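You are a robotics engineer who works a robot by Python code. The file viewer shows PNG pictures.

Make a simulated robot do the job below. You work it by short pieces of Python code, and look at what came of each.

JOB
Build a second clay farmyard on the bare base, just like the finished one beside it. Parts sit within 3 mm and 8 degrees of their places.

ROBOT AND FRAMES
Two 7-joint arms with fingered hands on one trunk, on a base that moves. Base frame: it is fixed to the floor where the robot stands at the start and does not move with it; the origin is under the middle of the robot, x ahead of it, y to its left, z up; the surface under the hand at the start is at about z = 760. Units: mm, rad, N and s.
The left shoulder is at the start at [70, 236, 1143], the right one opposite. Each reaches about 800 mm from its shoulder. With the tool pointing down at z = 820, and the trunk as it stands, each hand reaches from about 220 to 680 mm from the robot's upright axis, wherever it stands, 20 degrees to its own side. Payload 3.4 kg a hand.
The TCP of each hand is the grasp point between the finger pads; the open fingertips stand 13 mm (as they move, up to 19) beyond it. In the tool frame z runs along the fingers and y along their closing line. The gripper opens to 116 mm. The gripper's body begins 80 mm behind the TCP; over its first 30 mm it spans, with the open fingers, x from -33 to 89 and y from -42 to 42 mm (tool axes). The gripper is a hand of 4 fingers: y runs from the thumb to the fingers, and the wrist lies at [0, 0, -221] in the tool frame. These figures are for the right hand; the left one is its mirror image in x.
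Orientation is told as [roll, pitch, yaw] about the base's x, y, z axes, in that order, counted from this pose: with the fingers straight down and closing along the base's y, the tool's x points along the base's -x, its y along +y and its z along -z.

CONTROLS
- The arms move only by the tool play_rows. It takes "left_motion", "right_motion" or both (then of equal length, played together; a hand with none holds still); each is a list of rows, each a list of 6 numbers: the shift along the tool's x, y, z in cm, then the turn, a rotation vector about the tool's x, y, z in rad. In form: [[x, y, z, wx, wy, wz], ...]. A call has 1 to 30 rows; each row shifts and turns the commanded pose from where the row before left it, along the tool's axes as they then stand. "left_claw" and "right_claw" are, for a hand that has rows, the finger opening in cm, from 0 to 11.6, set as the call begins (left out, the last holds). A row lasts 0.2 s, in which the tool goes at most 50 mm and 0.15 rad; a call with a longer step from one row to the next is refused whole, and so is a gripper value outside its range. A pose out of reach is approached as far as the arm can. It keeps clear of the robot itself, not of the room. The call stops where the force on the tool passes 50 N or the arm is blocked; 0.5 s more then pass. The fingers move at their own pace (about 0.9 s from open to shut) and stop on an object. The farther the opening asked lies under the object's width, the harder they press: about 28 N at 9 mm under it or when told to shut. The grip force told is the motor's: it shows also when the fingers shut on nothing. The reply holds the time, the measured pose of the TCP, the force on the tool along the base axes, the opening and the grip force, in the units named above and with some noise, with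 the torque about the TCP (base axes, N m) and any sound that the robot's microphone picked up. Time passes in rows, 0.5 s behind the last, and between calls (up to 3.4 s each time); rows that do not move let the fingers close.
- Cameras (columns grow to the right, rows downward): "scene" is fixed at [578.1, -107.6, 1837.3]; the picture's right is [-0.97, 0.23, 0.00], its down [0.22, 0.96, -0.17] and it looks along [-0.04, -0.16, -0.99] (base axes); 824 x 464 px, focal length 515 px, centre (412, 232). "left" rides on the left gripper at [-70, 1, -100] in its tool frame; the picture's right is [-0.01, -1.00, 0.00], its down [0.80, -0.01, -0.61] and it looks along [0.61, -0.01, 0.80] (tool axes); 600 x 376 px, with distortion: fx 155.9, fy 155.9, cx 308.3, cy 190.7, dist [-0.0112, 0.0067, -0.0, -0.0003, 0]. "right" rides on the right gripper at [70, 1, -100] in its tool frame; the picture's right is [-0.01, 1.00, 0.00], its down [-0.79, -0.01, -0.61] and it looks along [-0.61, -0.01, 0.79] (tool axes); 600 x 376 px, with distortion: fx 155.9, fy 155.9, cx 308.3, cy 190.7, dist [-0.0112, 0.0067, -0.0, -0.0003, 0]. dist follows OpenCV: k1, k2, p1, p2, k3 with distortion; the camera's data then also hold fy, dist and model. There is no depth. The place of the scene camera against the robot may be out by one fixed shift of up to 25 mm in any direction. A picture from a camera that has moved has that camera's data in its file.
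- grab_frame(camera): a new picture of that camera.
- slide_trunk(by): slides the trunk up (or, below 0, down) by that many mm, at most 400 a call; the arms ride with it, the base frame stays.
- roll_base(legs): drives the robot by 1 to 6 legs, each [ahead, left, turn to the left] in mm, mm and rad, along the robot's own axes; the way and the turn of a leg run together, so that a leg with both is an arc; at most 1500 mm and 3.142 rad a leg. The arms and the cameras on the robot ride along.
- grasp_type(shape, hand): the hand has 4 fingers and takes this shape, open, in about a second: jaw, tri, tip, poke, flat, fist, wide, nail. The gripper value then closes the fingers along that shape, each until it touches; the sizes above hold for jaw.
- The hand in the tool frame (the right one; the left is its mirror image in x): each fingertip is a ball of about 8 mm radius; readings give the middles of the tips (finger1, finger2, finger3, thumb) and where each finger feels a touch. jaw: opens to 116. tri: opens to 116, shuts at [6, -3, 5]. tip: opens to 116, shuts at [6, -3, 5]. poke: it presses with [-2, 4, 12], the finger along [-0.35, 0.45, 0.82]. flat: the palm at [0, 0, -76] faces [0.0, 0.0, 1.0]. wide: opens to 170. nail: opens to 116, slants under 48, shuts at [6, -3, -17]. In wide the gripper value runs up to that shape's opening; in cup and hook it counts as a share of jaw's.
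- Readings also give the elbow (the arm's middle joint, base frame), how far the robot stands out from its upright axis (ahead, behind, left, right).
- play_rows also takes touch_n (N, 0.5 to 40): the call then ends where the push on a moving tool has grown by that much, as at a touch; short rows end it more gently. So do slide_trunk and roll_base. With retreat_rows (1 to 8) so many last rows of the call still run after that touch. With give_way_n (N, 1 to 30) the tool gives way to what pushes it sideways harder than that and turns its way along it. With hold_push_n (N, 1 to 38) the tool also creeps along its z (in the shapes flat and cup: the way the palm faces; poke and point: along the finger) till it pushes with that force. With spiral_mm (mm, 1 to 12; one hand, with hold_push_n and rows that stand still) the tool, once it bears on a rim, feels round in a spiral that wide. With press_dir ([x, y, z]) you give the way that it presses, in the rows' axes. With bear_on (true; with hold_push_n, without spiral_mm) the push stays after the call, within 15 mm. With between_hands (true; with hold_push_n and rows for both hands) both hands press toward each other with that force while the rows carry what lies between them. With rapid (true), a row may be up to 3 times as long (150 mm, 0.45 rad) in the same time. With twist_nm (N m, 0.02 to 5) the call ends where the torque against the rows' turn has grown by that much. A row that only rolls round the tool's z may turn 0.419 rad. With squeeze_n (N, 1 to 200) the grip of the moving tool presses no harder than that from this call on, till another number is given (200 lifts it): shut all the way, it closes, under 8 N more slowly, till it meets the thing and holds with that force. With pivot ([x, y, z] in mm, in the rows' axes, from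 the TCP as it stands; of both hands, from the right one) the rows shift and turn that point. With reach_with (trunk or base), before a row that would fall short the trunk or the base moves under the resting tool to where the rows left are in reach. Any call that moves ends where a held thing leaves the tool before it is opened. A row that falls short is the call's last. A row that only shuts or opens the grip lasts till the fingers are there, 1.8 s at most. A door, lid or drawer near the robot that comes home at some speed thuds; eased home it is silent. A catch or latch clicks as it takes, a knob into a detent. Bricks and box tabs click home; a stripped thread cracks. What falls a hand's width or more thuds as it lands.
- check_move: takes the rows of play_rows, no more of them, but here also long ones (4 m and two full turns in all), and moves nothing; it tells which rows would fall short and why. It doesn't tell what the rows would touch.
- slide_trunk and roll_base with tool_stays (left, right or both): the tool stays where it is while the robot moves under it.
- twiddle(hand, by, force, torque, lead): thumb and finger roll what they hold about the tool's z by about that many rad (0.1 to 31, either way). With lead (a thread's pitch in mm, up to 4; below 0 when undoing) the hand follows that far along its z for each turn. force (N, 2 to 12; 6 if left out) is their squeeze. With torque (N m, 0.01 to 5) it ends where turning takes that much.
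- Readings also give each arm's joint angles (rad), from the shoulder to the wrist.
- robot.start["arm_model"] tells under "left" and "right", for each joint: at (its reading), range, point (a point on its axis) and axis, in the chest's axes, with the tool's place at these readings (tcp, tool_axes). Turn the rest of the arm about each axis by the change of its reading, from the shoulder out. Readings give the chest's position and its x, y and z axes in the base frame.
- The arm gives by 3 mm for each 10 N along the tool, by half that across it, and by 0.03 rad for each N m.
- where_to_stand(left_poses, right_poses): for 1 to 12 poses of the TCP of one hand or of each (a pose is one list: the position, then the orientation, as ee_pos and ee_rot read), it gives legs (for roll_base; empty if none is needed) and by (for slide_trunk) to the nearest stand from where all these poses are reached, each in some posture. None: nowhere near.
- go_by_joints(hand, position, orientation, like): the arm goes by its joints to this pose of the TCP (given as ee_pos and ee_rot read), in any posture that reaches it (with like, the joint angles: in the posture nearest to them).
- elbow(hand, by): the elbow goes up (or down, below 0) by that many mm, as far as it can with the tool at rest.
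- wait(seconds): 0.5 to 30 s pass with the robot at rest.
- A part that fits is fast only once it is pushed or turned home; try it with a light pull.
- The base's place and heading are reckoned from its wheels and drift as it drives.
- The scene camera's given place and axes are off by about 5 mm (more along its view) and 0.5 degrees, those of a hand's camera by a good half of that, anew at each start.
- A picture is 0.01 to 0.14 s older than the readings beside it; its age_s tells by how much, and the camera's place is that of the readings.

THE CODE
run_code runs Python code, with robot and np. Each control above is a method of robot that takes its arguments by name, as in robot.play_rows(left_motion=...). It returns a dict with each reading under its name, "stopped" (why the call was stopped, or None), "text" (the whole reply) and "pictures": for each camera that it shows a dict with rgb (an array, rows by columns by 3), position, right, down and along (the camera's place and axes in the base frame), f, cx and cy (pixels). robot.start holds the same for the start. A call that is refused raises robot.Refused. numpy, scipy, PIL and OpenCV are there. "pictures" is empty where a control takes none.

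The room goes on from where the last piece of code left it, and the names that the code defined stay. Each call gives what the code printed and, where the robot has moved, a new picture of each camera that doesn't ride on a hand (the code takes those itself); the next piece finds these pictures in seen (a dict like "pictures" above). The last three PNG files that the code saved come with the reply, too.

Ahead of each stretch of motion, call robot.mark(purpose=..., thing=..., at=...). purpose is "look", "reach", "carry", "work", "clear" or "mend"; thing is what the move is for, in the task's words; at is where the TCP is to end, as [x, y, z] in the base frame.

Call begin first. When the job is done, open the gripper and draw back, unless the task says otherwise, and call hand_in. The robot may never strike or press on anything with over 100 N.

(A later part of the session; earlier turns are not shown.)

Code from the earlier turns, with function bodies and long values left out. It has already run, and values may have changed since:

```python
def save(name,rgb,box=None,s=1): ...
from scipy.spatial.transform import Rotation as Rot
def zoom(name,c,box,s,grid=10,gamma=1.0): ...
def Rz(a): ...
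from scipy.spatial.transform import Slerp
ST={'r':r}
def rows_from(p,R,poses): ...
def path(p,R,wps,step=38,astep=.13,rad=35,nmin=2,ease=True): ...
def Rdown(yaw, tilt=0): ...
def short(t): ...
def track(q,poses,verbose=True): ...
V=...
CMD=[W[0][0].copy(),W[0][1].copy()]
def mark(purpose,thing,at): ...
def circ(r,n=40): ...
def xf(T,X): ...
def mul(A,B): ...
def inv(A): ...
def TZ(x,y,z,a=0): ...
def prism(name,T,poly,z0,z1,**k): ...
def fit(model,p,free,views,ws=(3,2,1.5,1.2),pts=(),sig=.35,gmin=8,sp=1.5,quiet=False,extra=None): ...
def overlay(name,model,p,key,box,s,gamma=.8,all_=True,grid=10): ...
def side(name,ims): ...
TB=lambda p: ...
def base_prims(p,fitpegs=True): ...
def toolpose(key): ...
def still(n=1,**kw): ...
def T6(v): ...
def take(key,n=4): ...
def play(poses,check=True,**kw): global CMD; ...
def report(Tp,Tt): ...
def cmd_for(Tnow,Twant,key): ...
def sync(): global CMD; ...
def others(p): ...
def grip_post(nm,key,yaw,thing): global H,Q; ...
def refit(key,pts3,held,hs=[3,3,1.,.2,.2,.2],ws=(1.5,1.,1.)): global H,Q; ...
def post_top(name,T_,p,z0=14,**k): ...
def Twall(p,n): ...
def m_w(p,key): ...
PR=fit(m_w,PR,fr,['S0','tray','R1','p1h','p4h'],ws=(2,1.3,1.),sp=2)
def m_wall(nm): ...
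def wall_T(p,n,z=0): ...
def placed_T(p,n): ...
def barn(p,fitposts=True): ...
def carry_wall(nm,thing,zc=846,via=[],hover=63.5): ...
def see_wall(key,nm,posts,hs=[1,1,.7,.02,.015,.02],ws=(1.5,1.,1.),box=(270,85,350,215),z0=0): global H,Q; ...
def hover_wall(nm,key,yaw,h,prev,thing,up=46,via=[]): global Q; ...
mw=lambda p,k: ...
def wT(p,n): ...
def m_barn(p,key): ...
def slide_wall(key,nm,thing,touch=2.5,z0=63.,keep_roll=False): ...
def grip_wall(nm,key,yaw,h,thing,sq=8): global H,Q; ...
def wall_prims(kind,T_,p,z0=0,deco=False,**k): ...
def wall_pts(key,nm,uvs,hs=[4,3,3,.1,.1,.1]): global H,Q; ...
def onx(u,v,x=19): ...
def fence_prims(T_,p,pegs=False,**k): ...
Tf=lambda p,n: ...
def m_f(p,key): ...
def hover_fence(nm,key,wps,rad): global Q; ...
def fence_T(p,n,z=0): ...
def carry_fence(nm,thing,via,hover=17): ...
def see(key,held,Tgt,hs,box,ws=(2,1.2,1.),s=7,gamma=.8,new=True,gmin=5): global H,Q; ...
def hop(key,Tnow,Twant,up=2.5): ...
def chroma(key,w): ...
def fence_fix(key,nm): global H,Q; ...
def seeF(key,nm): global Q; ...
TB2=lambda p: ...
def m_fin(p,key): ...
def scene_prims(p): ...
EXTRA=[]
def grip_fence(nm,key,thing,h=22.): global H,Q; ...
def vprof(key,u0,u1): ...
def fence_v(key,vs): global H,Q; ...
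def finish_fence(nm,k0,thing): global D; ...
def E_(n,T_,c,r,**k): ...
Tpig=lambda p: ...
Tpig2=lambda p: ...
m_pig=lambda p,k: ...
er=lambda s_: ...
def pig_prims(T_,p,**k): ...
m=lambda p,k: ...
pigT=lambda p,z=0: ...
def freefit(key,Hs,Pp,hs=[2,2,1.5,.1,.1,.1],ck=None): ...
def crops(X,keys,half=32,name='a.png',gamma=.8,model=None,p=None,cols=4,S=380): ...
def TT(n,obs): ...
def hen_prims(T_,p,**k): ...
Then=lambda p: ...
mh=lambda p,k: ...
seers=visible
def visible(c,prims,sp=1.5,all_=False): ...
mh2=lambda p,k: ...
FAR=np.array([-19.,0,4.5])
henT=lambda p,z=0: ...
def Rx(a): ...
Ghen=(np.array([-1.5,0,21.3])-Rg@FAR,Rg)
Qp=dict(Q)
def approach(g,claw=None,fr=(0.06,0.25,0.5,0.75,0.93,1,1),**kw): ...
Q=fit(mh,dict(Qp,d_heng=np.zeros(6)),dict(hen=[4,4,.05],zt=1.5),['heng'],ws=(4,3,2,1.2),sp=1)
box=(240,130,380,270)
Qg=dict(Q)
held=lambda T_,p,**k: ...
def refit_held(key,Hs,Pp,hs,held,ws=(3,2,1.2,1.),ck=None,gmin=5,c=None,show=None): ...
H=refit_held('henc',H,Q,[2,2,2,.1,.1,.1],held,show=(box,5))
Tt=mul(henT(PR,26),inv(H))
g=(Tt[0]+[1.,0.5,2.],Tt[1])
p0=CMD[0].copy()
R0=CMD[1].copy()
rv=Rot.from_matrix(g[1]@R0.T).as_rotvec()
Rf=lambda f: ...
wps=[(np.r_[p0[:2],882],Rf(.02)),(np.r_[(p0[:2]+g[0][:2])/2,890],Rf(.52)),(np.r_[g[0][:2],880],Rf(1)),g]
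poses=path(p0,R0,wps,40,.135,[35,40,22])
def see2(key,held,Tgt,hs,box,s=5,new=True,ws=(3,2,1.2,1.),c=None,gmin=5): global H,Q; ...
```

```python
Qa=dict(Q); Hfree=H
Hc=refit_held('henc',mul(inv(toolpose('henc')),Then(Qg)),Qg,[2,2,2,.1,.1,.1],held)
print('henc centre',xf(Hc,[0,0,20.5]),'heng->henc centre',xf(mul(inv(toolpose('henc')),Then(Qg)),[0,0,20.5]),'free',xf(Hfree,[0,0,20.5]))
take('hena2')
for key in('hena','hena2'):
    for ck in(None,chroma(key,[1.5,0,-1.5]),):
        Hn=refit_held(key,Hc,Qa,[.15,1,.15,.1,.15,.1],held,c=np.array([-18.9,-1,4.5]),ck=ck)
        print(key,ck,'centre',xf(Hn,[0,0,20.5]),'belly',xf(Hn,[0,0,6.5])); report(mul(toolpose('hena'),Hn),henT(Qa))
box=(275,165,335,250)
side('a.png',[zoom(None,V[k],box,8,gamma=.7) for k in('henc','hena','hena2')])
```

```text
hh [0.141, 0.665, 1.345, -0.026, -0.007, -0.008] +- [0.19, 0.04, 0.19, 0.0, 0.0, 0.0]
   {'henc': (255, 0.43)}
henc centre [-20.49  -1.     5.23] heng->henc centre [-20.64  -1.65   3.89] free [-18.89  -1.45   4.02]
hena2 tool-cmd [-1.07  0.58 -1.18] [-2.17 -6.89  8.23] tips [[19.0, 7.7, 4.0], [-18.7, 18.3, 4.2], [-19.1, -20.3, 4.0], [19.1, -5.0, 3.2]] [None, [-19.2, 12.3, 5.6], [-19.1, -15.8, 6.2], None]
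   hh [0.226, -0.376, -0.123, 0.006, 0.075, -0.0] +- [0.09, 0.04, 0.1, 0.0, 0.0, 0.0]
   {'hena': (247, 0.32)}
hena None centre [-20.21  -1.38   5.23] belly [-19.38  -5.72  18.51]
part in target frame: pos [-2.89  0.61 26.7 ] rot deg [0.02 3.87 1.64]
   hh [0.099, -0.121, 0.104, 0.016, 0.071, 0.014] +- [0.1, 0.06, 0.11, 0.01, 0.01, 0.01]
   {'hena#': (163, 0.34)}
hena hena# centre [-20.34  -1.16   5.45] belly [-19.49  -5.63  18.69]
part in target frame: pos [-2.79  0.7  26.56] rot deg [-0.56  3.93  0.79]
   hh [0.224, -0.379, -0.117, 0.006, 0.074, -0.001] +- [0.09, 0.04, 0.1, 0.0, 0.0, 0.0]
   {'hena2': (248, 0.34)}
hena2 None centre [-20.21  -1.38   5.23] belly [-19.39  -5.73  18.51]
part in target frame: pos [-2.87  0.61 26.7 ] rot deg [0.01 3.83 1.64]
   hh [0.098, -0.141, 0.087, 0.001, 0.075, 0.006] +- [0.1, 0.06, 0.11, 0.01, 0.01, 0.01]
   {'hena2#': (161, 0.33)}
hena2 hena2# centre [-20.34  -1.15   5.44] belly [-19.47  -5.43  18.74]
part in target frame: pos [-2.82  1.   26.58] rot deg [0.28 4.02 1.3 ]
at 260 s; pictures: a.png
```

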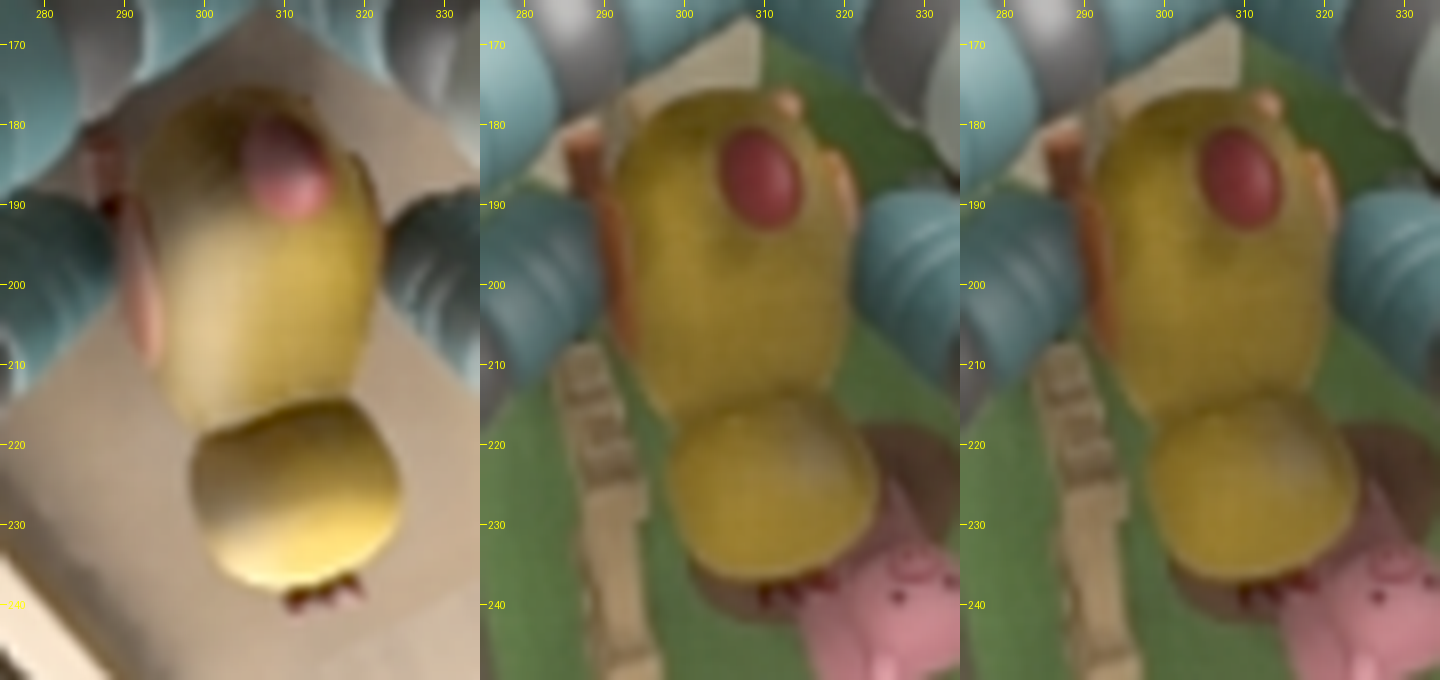

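```python
H=refit_held('hena',Hc,Qa,[.2,1,.2,.1,.15,.1],held,c=np.array([-18.9,-1,4.5]))
mb=lambda p,k:base_prims(p)
side('a.png',[zoom(None,V['hena'],(275,155,335,215),10,gamma=.7),overlay(None,mb,Qa,'hena',(275,155,335,215),10,gamma=.7)])
overlay('b.png',lambda p,k:scene_prims(p),Qa,'hena',(230,70,480,290),5,gamma=.7)
```

```text
hh [0.323, -0.379, -0.219, 0.006, 0.076, -0.0] +- [0.11, 0.04, 0.12, 0.0, 0.0, 0.0]
   {'hena': (249, 0.33)}
at 260 s; pictures: a.png, b.png
```

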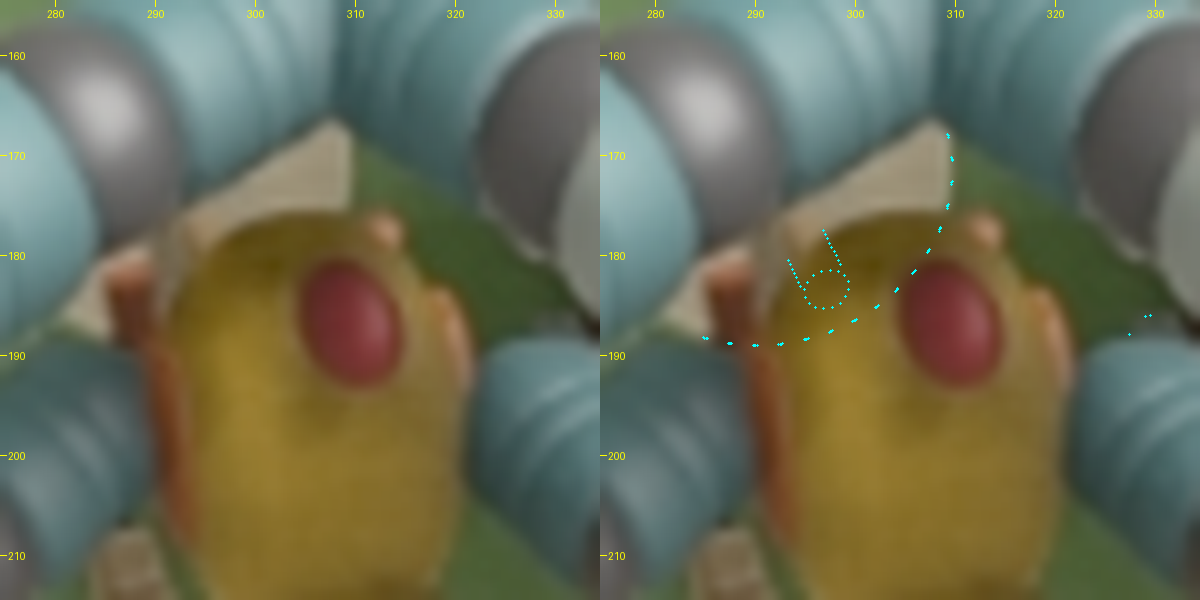

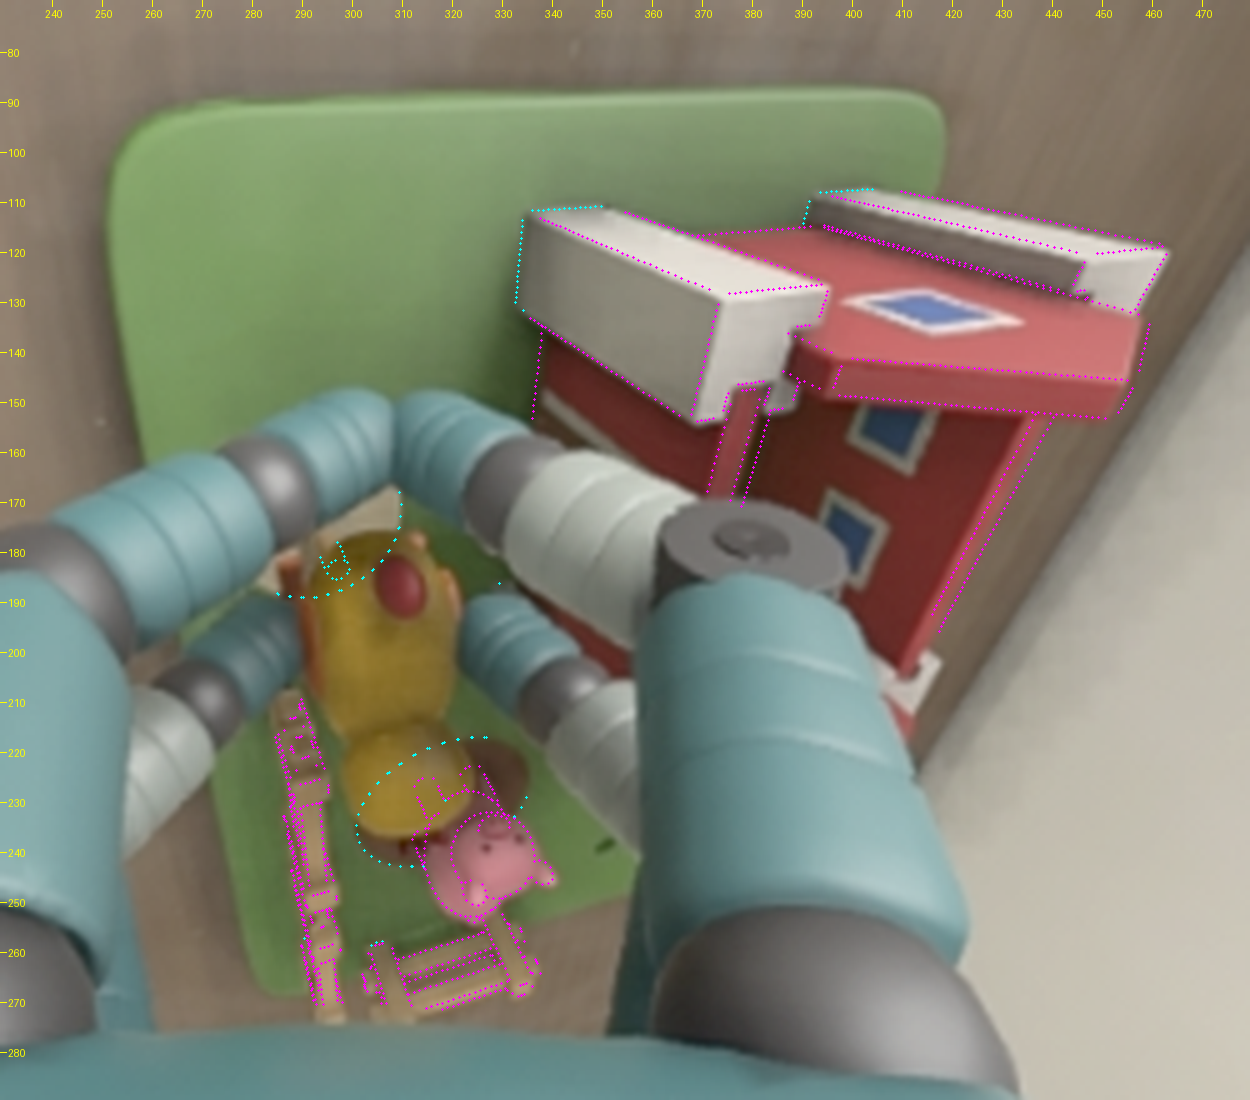

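```python
Q=dict(Qa); Tn=mul(toolpose('hena'),H); report(Tn,henT(Q))
def insert2(key,Tn,Tgt,z0,z1,dz=2.,touch=4,pre=True,**kw):
    up=np.array([0,0,1.]); g=cmd_for(Tn,(Tgt[0]+up*z0,Tgt[1]),key); n=int(np.ceil((z0-z1)/dz))
    mid=((CMD[0]*.3+g[0]*.7),Slerp([0,1],Rot.from_matrix([CMD[1],g[1]]))(.7).as_matrix())
    poses=([mid] if pre else [])+[g,g]+[(g[0]-up*(z0-z1)*(i+1)/n,g[1]) for i in range(n)]
    r=play(poses,touch_n=touch,**kw); print('stopped:',r['stopped'])
    if r['stopped']: 
        CMD[1]=g[1].copy(); sync()
    return r
r=insert2('hena',Tn,henT(Q),19,-1.2)
D=see2('henb',held,henT,[.3,1,.3,.1,.15,.1],(230,110,390,270),c=np.array([-18.9,-1,4.5]))
```

```text
part in target frame: pos [-3.01  0.58 26.79] rot deg [0.02 3.94 1.66]
t 265.2 pos [680.3, -450.9, 810.7] F [-0.1, 0.5, 3.3] T [0.01, -0.01, 0.0] gap 7.9 grip 8.1 q [2.38 1.06 1.48 2.07 1.96 0.85 1.22] STOPPED stopped in row 10 (right hand): the force on the tool changed by as much as was asked; the commanded pose now lies on the row's line, as far along as the tool got {'stopped in row 10 (right hand)': "the force on the tool changed by as much as was asked; the commanded pose now lies on the row's line, as far along as the tool got"}
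stopped: stopped in row 10 (right hand): the force on the tool changed by as much as was asked; the commanded pose now lies on the row's line, as far along as the tool got
   sync [ 0.31  0.75 11.14]
henb tool-cmd [-1.61 -2.64  0.45] [-4.08 -5.79  5.29] tips [[19.0, 7.7, 4.0], [-19.4, 18.3, 3.9], [-19.5, -20.2, 3.6], [19.1, -5.0, 3.2]] [None, [-18.7, 12.8, 5.1], [-19.2, -15.5, 5.3], None]
   B [767.819, -448.906, 773.701, 0.16] +- [0.14, 0.07, 0.17, 0.0]
   {'henb': (96, 0.36)}
   hh [0.23, 0.299, -0.445, -0.001, 0.009, -0.009] +- [0.13, 0.04, 0.15, 0.0, 0.0, 0.0]
   {'henb': (247, 0.43)}
part in target frame: pos [ 1.37 -0.52 11.86] rot deg [0.   0.25 0.4 ]
at 268 s; pictures: scene, a.png
```

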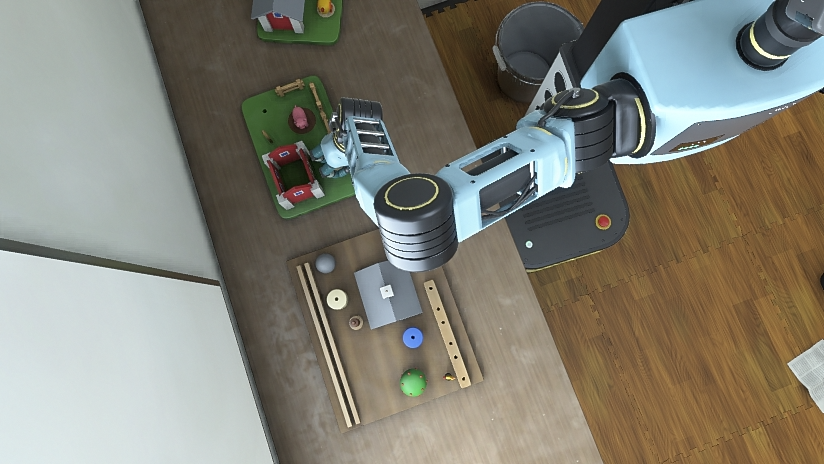

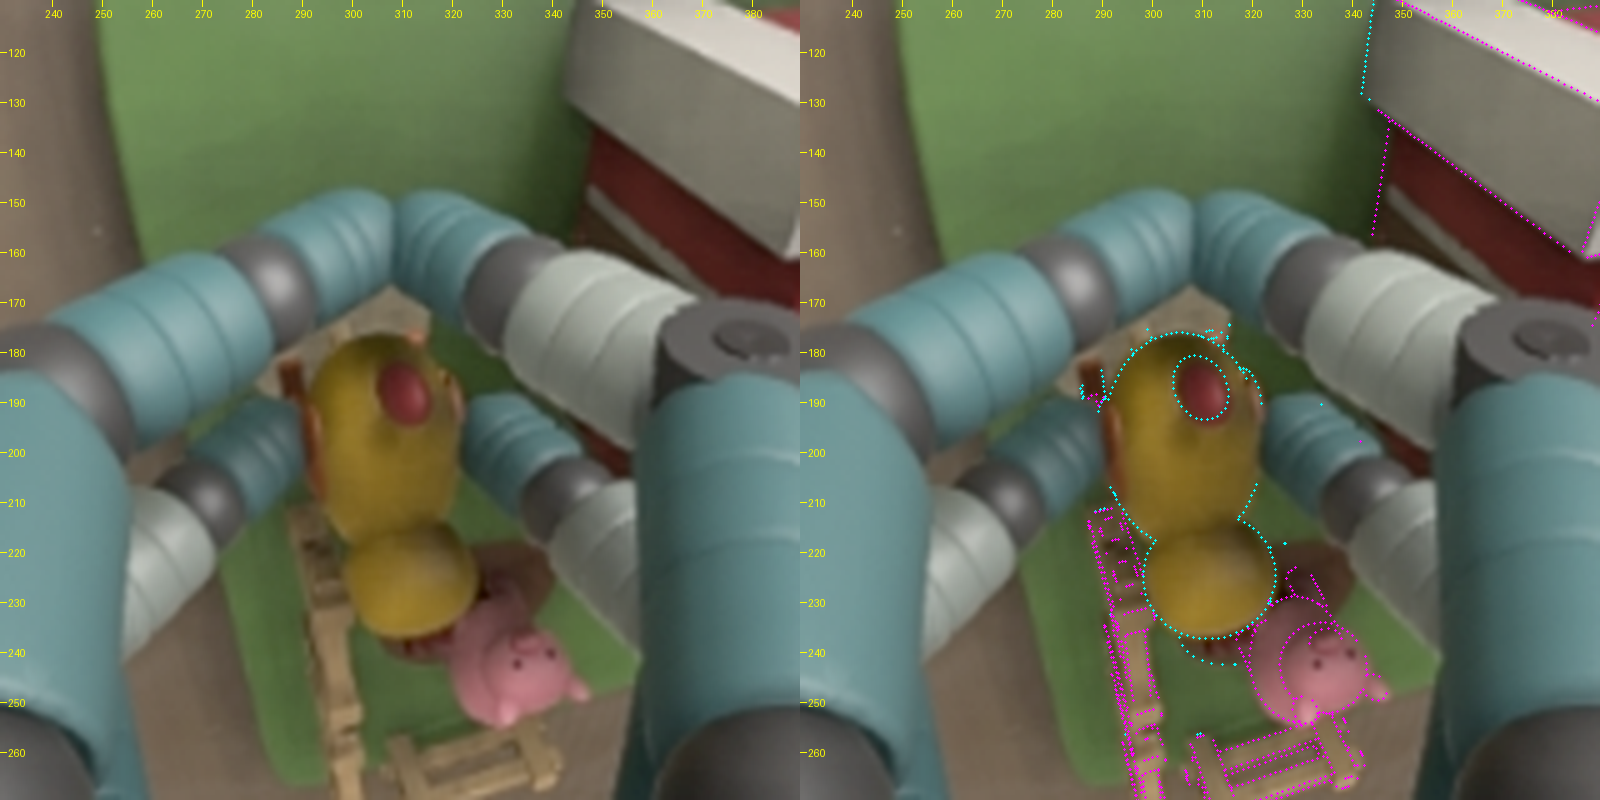

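```python
Tn=mul(toolpose('henb'),H); Tg_=henT(Q)
g=cmd_for(Tn,mul(Tg_,TZ(-.2,0,14.2)),'henb'); print(g[0]-CMD[0])
p0=CMD[0].copy()
poses=[(p0+[0,0,2.],CMD[1]),g,g]+[(g[0]-[0,0,d],g[1]) for d in np.linspace(0,15.4,9)[1:]]
r=play(poses,touch_n=4); 
if r['stopped']: CMD[1]=g[1].copy(); sync()
D=see2('henb2',held,henT,[.3,1,.3,.1,.15,.1],(230,110,390,270),c=np.array([-18.9,-1,4.5]))
```

```text
[0.4  1.74 2.24]
t 272.6 pos [679.6, -449.8, 798.1] F [0.4, 2.7, 1.9] T [0.0, 0.02, -0.01] gap 7.9 grip 7.6 q [2.38 1.09 1.51 2.06 1.99 0.82 1.2 ]  
henb2 tool-cmd [-3.43 -2.58  1.75] [ 0.63 -4.03  3.67] tips [[19.0, 7.7, 4.0], [-19.4, 18.3, 3.9], [-18.2, -21.3, 4.1], [19.1, -5.0, 3.2]] [None, [-19.0, 12.8, 5.6], [-19.6, -15.3, 5.0], None]
   B [766.691, -448.881, 773.615, 0.155] +- [0.14, 0.07, 0.17, 0.0]
   {'henb2': (96, 0.24)}
   hh [0.273, 0.184, -0.208, 0.003, 0.013, 0.011] +- [0.14, 0.04, 0.15, 0.0, 0.0, 0.0]
   {'henb2': (255, 0.44)}
part in target frame: pos [-0.68 -0.61  0.31] rot deg [-0.17  1.2  -0.25]
at 275 s; pictures: scene, a.png
```

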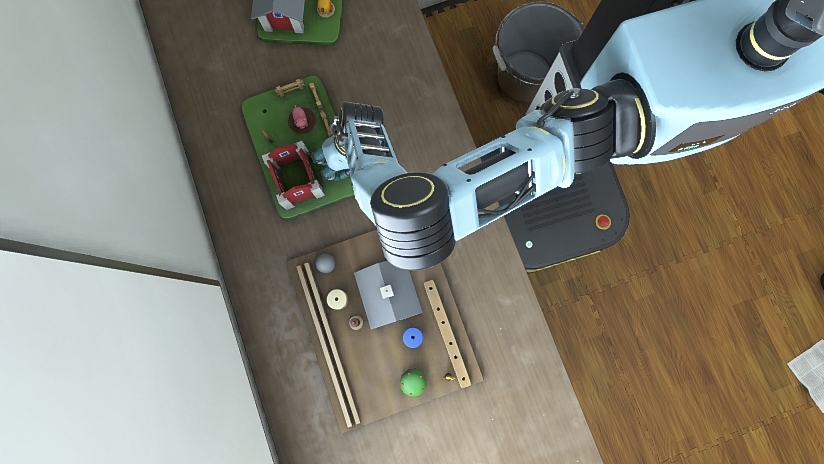

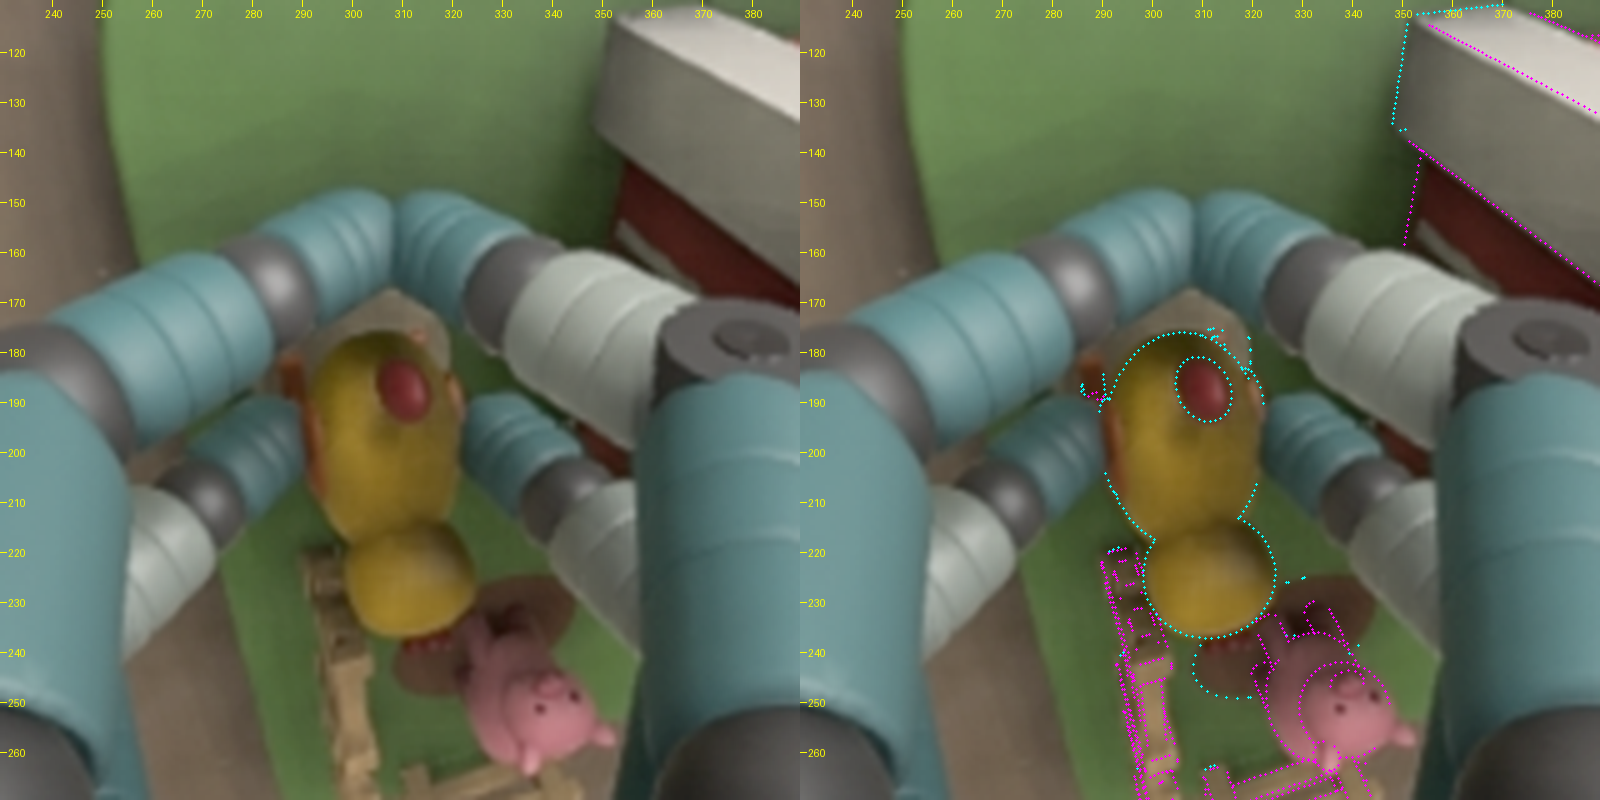

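```python
EXTRA.append(lambda p:hen_prims(henT(p),p,fit=False))
Xt=[703,-130,795]
print(seers(Xt,300))
crops(Xt,['henh','heng','tray','R1','p1h','p2g0','g1h','g1g','g2h','F1h','F2h','pigg'],40)
crops(xf(TB2(PR),[16,-170,45]),['m1','m2'],55,name='b.png',S=600)
```

```text
[(97, 'henc', [282.0, 109.0]), (99, 'heng', [285.0, 109.0]), (138, 'w3g', [406.0, 110.0]), (148, 'henh', [294.0, 98.0]), (182, 'w3h', [398.0, 102.0]), (192, 'g2g', [368.0, 187.0]), (201, 'p1g0', [504.0, 148.0]), (201, 'p1g1', [504.0, 148.0]), (209, 'F1g', [116.0, 168.0]), (212, 'g2h', [358.0, 174.0]), (217, 'F2h', [47.0, 49.0]), (224, 'F1h', [136.0, 155.0]), (235, 'p2g1', [413.0, 232.0]), (235, 'p2g2', [413.0, 232.0]), (240, 'p2g0', [414.0, 235.0]), (252, 'p1h', [440.0, 141.0]), (276, 'p3g', [288.0, 269.0]), (276, 'pigc', [448.0, 263.0]), (276, 'pigg', [450.0, 263.0]), (288, 'tray', [277.0, 176.0]), (292, 'pigh', [427.0, 240.0])]
at 275 s; pictures: a.png, b.png
```

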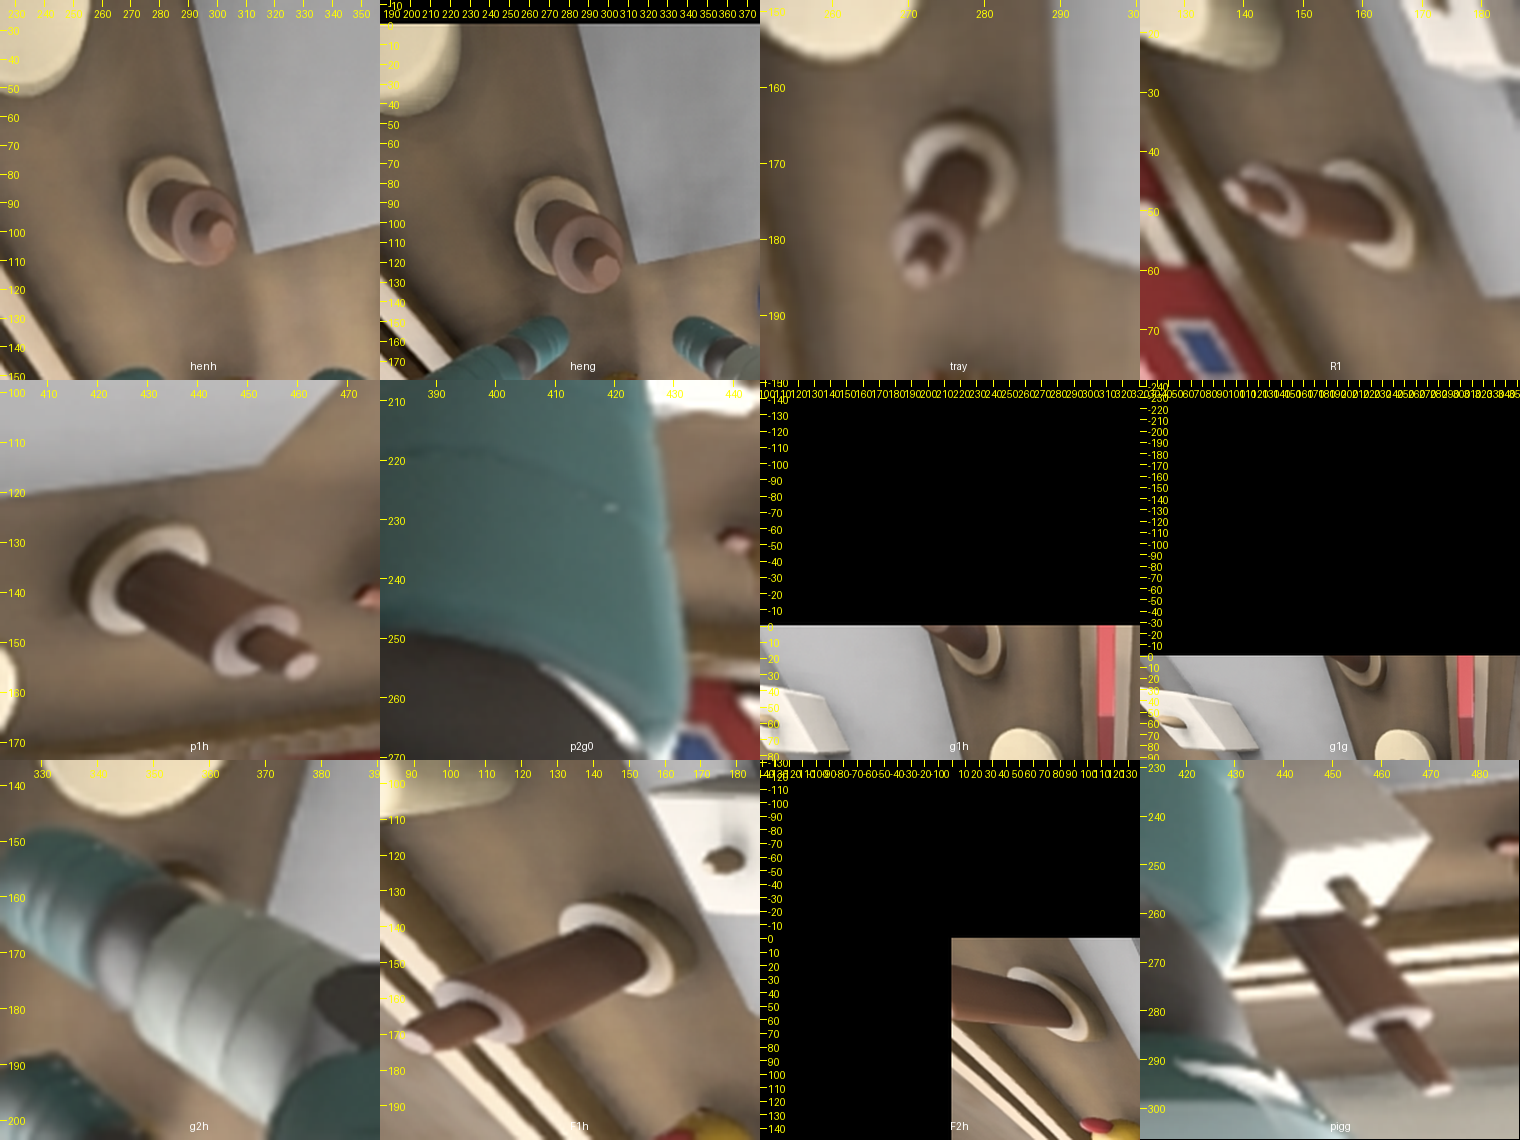

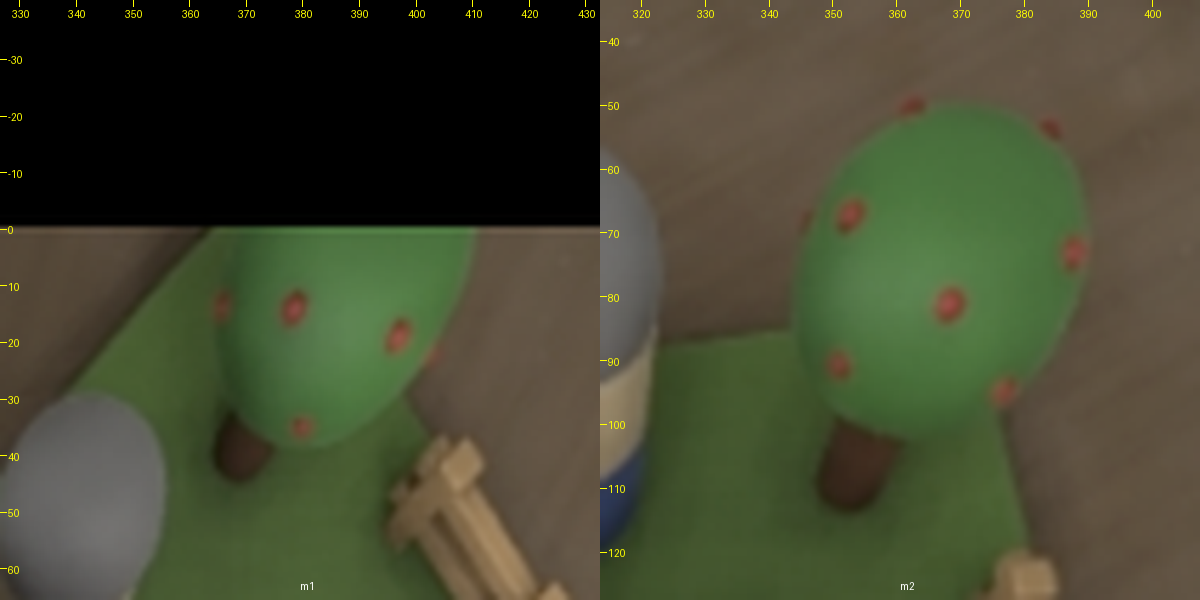

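```python
a=TT('top',[('henh',301.5,101),('heng',298,121),('tray',271,184),('R1',139,47),('p1h',460.5,154.5),('F1h',91.5,171.5),('pigg',471,295.5)])
b=TT('shoulder',[('henh',295.5,98.5),('heng',289.5,115),('tray',272.5,181),('R1',144.5,48),('p1h',452,149.5),('F1h',108,163.5),('pigg',461.5,282)])
c=TT('holder',[('henh',284,92),('heng',273,102),('tray',277,171),('R1',161,50.5),('p1h',430.5,137.5),('F1h',146,146)])
def trunk_prims(T_,p,**k):  # origin: the lower shoulder
    return [prism('tk',T_,circ(p['tr'],28),0,p['th'],**k),prism('tkp',T_,circ(p['tpr'],20),p['th'],p['th']+p['tph'],**k),prism('tkb',T_,circ(p['tbr'],20),-p['tbh'],0,**k)]
def m_t(p,k):
    T_=TZ(p['trk'][0],p['trk'][1],p['zt']+p['thz'])
    return trunk_prims(T_,p)[:2]+[prism('hold',T_,circ(p['thr'],32),-p['thz'],0)]
PR.update(trk=(a[:2]+b[:2]+c[:2])/3,thz=np.array(c[2]-PR['zt']),th=np.array(b[2]-c[2]),tph=np.array(a[2]-b[2]),tr=np.array(8.),tpr=np.array(3.2),thr=np.array(13.5),tbr=np.array(3.6),tbh=np.array(8.))
TK=['henh','heng','tray','R1','p1h','F1h','pigg','F1g','p1g0']
df={'d_'+k:[1.5,1.5,1.5,3,3,3] for k in TK if k not in('R1','tray')}
Qt=fit(m_t,dict(PR),dict(trk=[3,3],**df),TK,ws=(3,2),quiet=True)
Qt=fit(m_t,Qt,dict(trk=[3,3],thz=2,th=3,tph=2,tr=1,tpr=1,thr=1,**df),TK,ws=(2,1.5,1.2))
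crops([703,-130,797],TK[:8],36,model=m_t,p=Qt)
```

```text
top [ 705.42 -131.51  829.41] [[1.2, 1.9], [-0.2, 1.6], [0.5, 0.0], [-0.2, -0.2], [-1.4, 0.1], [-0.5, -0.4], [-0.3, 0.5]]
shoulder [ 705.73 -131.26  816.72] [[1.6, 2.2], [-0.1, 1.6], [0.4, -0.5], [0.3, 0.0], [-1.7, 0.5], [0.3, 0.2], [-0.2, 1.1]]
holder [ 705.78 -132.    778.57] [[1.4, 1.9], [1.8, 0.6], [-0.1, 0.0], [-0.5, -0.4], [-1.9, 0.7], [0.2, -0.2]]
   trk [705.639, -130.867] +- [0.08, 0.07]
   thz 10.903 +- 0.08
   th 38.1 +- 0.1
   tph 12.682 +- 0.06
   tr 8.268 +- 0.0217
   tpr 3.812 +- 0.0193
   thr 13.762 +- 0.0358
   d_henh [0.963, 0.998, 0.719, -1.025, -0.251, -0.358] +- [0.25, 0.34, 0.5, 1.83, 2.26, 2.5]
   d_heng [-0.385, -0.564, 0.017, -6.187, 2.166, -0.815] +- [0.14, 0.18, 0.3, 1.46, 1.95, 2.34]
   d_p1h [-0.489, -0.33, 0.688, -0.129, 1.342, 1.389] +- [0.74, 0.57, 0.66, 1.91, 2.49, 2.68]
   d_F1h [0.406, -0.192, 0.31, 1.007, -1.25, -1.0] +- [0.62, 0.52, 0.52, 1.51, 2.47, 2.64]
   d_pigg [-0.233, 0.129, -0.099, 1.818, 0.414, 0.633] +- [0.87, 0.78, 0.88, 2.58, 2.55, 2.69]
   d_F1g [1.189, -0.594, 0.969, -0.107, 0.109, 0.068] +- [0.55, 0.5, 0.49, 1.29, 2.44, 2.62]
   d_p1g0 [0.204, 0.575, 0.77, 0.15, -0.302, 0.325] +- [0.53, 0.46, 0.46, 1.22, 2.45, 2.63]
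   {'henh': (146, 0.27), 'heng': (209, 0.41), 'tray': (90, 0.27), 'R1': (113, 0.31), 'p1h': (146, 0.18), 'F1h': (207, 0.24), 'pigg': (104, 0.5), 'F1g': (251, 0.28), 'p1g0': (255, 0.29)}
at 275 s; pictures: a.png
```

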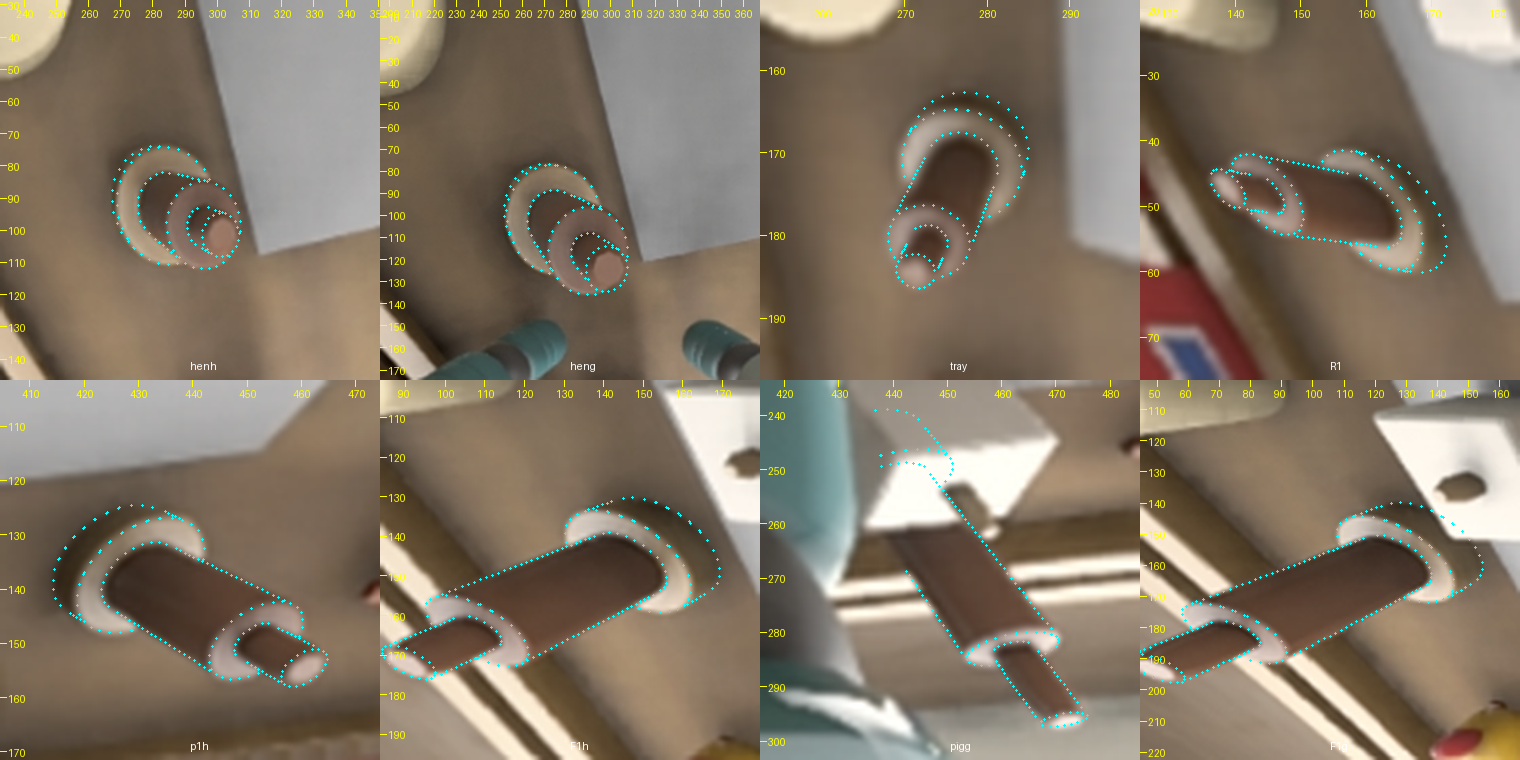

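```python
for k in ['trk','thz','th','tph','tr','tpr','thr']: PR[k]=np.array(Qt[k])
PR['tbr']=np.array(3.8); PR['tbh']=np.array(9.)
def env(Ttool,gap,B):
    out=[]
    for x in(-19,19):
        for s_ in(-1,1):
            out.append(xf(mul(inv(B),Ttool),[[x,s_*(gap/2+8),12.5],[x,s_*(gap/2+16),4],[x,s_*(gap/2+23),-11],[x,s_*(52+.27*gap),-37]]).round(0).tolist())
    return out
for e in env(toolpose('henb2'),35,TB(Q)): print(e)
Rt=Rdown(-1.416,-np.radians(10)); print('wrist dir',-Rt[:,2],'cam dir',Rt[:,0])
Ttrk=lambda p:TZ(p['trk'][0],p['trk'][1],p['zt']+p['thz'],PR['B'][3])
trkT=lambda p,z=0:mul(TB(p),TZ(p['tree'][0],p['tree'][1],z))
Rrel=Rz(-PR['B'][3])@Rt; Gtrk=(np.array([0,0,29.])-Rrel@FAR,Rrel)
Tg=mul(Ttrk(PR),Gtrk); Tt=mul(trkT(PR),Gtrk); print(Tg[0],Tt[0])
for e in env(Tt,30,TB(PR)): print(e)
p0=CMD[0].copy(); R0=CMD[1].copy()
hov=(Tg[0]+[0,0,45],Tg[1])
wps=[(p0+np.array([0,0,.5])*80-R0[:,2]*.5*80,R0),(hov[0]+[0,-30,25],Tg[1]),hov]
chain=wps+[Tg,(Tg[0]+[0,0,100],Tg[1]),(Tt[0]+[0,0,100],Tt[1]),Tt]
print(short(robot.check_move(right_motion=rows_from(p0,R0,chain))['text']))
_=track(ST['r']['right_joint angles'],chain)
```

```text
[[-109.0, -7.0, 6.0], [-120.0, -7.0, 11.0], [-131.0, -6.0, 23.0], [-159.0, -4.0, 41.0]]
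[[-61.0, -8.0, 21.0], [-56.0, -7.0, 32.0], [-54.0, -6.0, 48.0], [-42.0, -5.0, 79.0]]
[[-108.0, 30.0, 3.0], [-119.0, 31.0, 9.0], [-130.0, 32.0, 21.0], [-158.0, 34.0, 39.0]]
[[-60.0, 30.0, 19.0], [-55.0, 31.0, 30.0], [-53.0, 31.0, 46.0], [-41.0, 33.0, 77.0]]
wrist dir [-0.03  0.17  0.98] cam dir [-0.15  0.97 -0.17]
[ 702.63 -111.61  808.74] [ 807.55 -594.63  803.43]
[[-7.0, -171.0, 21.0], [-15.0, -170.0, 29.0], [-22.0, -167.0, 44.0], [-44.0, -163.0, 70.0]]
[[39.0, -171.0, 21.0], [47.0, -170.0, 29.0], [54.0, -167.0, 44.0], [76.0, -163.0, 70.0]]
[[-7.0, -134.0, 15.0], [-15.0, -132.0, 23.0], [-22.0, -130.0, 38.0], [-44.0, -125.0, 63.0]]
[[39.0, -134.0, 15.0], [47.0, -132.0, 23.0], [54.0, -130.0, 38.0], [76.0, -125.0, 63.0]]
every row is in reach
[ 668. -447.  874.] [2.34 0.89 1.37 2.19 1.8  0.94 1.35] 0.0 
[ 703. -142.  879.] [1.89 0.35 1.88 1.62 1.08 1.09 2.85] 4.9 
[ 703. -112.  854.] [1.82 0.36 1.95 1.52 1.1  1.09 2.95] 0.1 
[ 703. -112.  809.] [1.73 0.4  2.05 1.47 1.14 1.02 2.96] 0.0 
[ 703. -112.  909.] [1.91 0.31 1.84 1.55 1.04 1.18 2.94] 0.0 
[ 808. -595.  903.] [2.17 0.97 1.45 1.55 1.1  1.07 2.2 ] 8.0 
[ 808. -595.  803.] [2.17 1.74 1.33 0.78 1.28 1.12 2.2 ] 0.0
at 277 s; pictures: scene
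```

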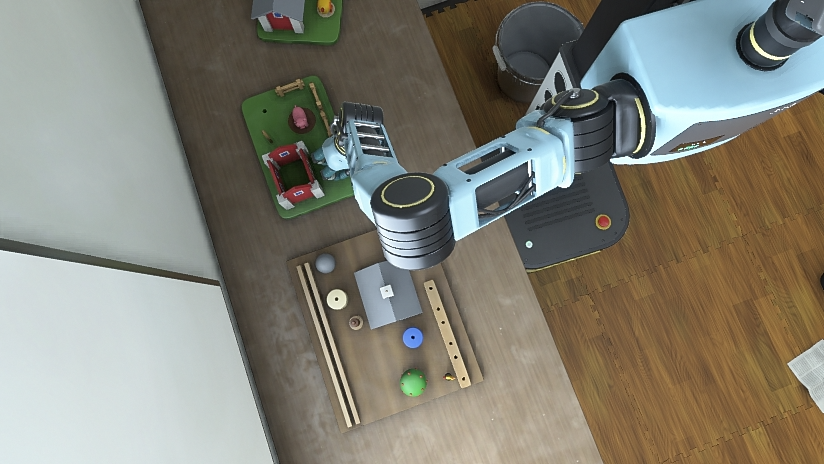

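```python
Ttrk=lambda p:TZ(p['trk'][0],p['trk'][1],p['zt']+p['thz'],PR['B'][3]+.6)
Tg=mul(Ttrk(PR),Gtrk); hov=(Tg[0]+[0,0,47],Tg[1])
mark('clear','hen',wps[0][0])
still(3,right_claw=3.5)
wps=[(p0+np.array([0,0,.5])*84-R0[:,2]*.5*84,R0),(hov[0]+[0,-25,28],Tg[1]),hov]
poses=path(p0,R0,wps,42,.13,[35,30]); print([p[0].round().tolist() for p in poses])
mark('reach','tree trunk',Tg[0])
play(poses+[poses[-1]])
take('trh')
Q=fit(m_t,dict(PR),dict(trk=[4,4],zt=1.5),['trh'],ws=(4,3,2,1.2),sp=1)
box=(230,90,390,250)
side('a.png',[zoom(None,V['trh'],box,5),overlay(None,m_t,Q,'trh',box,5)])
save('b.png',V['trh']['rgb'],None,2)
```

```text
t 278.8 pos [680.4, -448.5, 798.5] F [0.16, 0.83, 0.95] T [0.02, -0.01, -0.02] gap 34.6 grip 0.0 q [2.38 1.09 1.51 2.06 1.99 0.82 1.2 ]  
[[678.0, -448.0, 815.0], [672.0, -446.0, 854.0], [670.0, -419.0, 878.0], [673.0, -379.0, 879.0], [676.0, -340.0, 880.0], [680.0, -301.0, 881.0], [683.0, -262.0, 881.0], [686.0, -222.0, 882.0], [689.0, -183.0, 883.0], [692.0, -144.0, 881.0], [692.0, -125.0, 865.0], [692.0, -117.0, 856.0]]
t 281.7 pos [690.0, -118.5, 855.4] F [-1.0, 0.0, 0.4] T [0.03, -0.02, 0.0] gap 34.8 grip 0.0 q [1.89 0.26 1.96 1.72 1.18 0.93 2.24]  
trh tool-cmd [-2.53 -2.78 -1.3 ] [-4.94  2.48  8.14] tips [[19.5, 24.8, 3.9], [-19.5, 25.9, 3.9], [-19.0, -26.3, 5.5], [19.6, -24.4, 4.2]] None
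   trk [704.941, -131.164] +- [0.17, 0.18]
   zt 767.653 +- 0.36
   {'trh': (180, 0.29)}
at 282 s; pictures: scene, a.png, b.png
```

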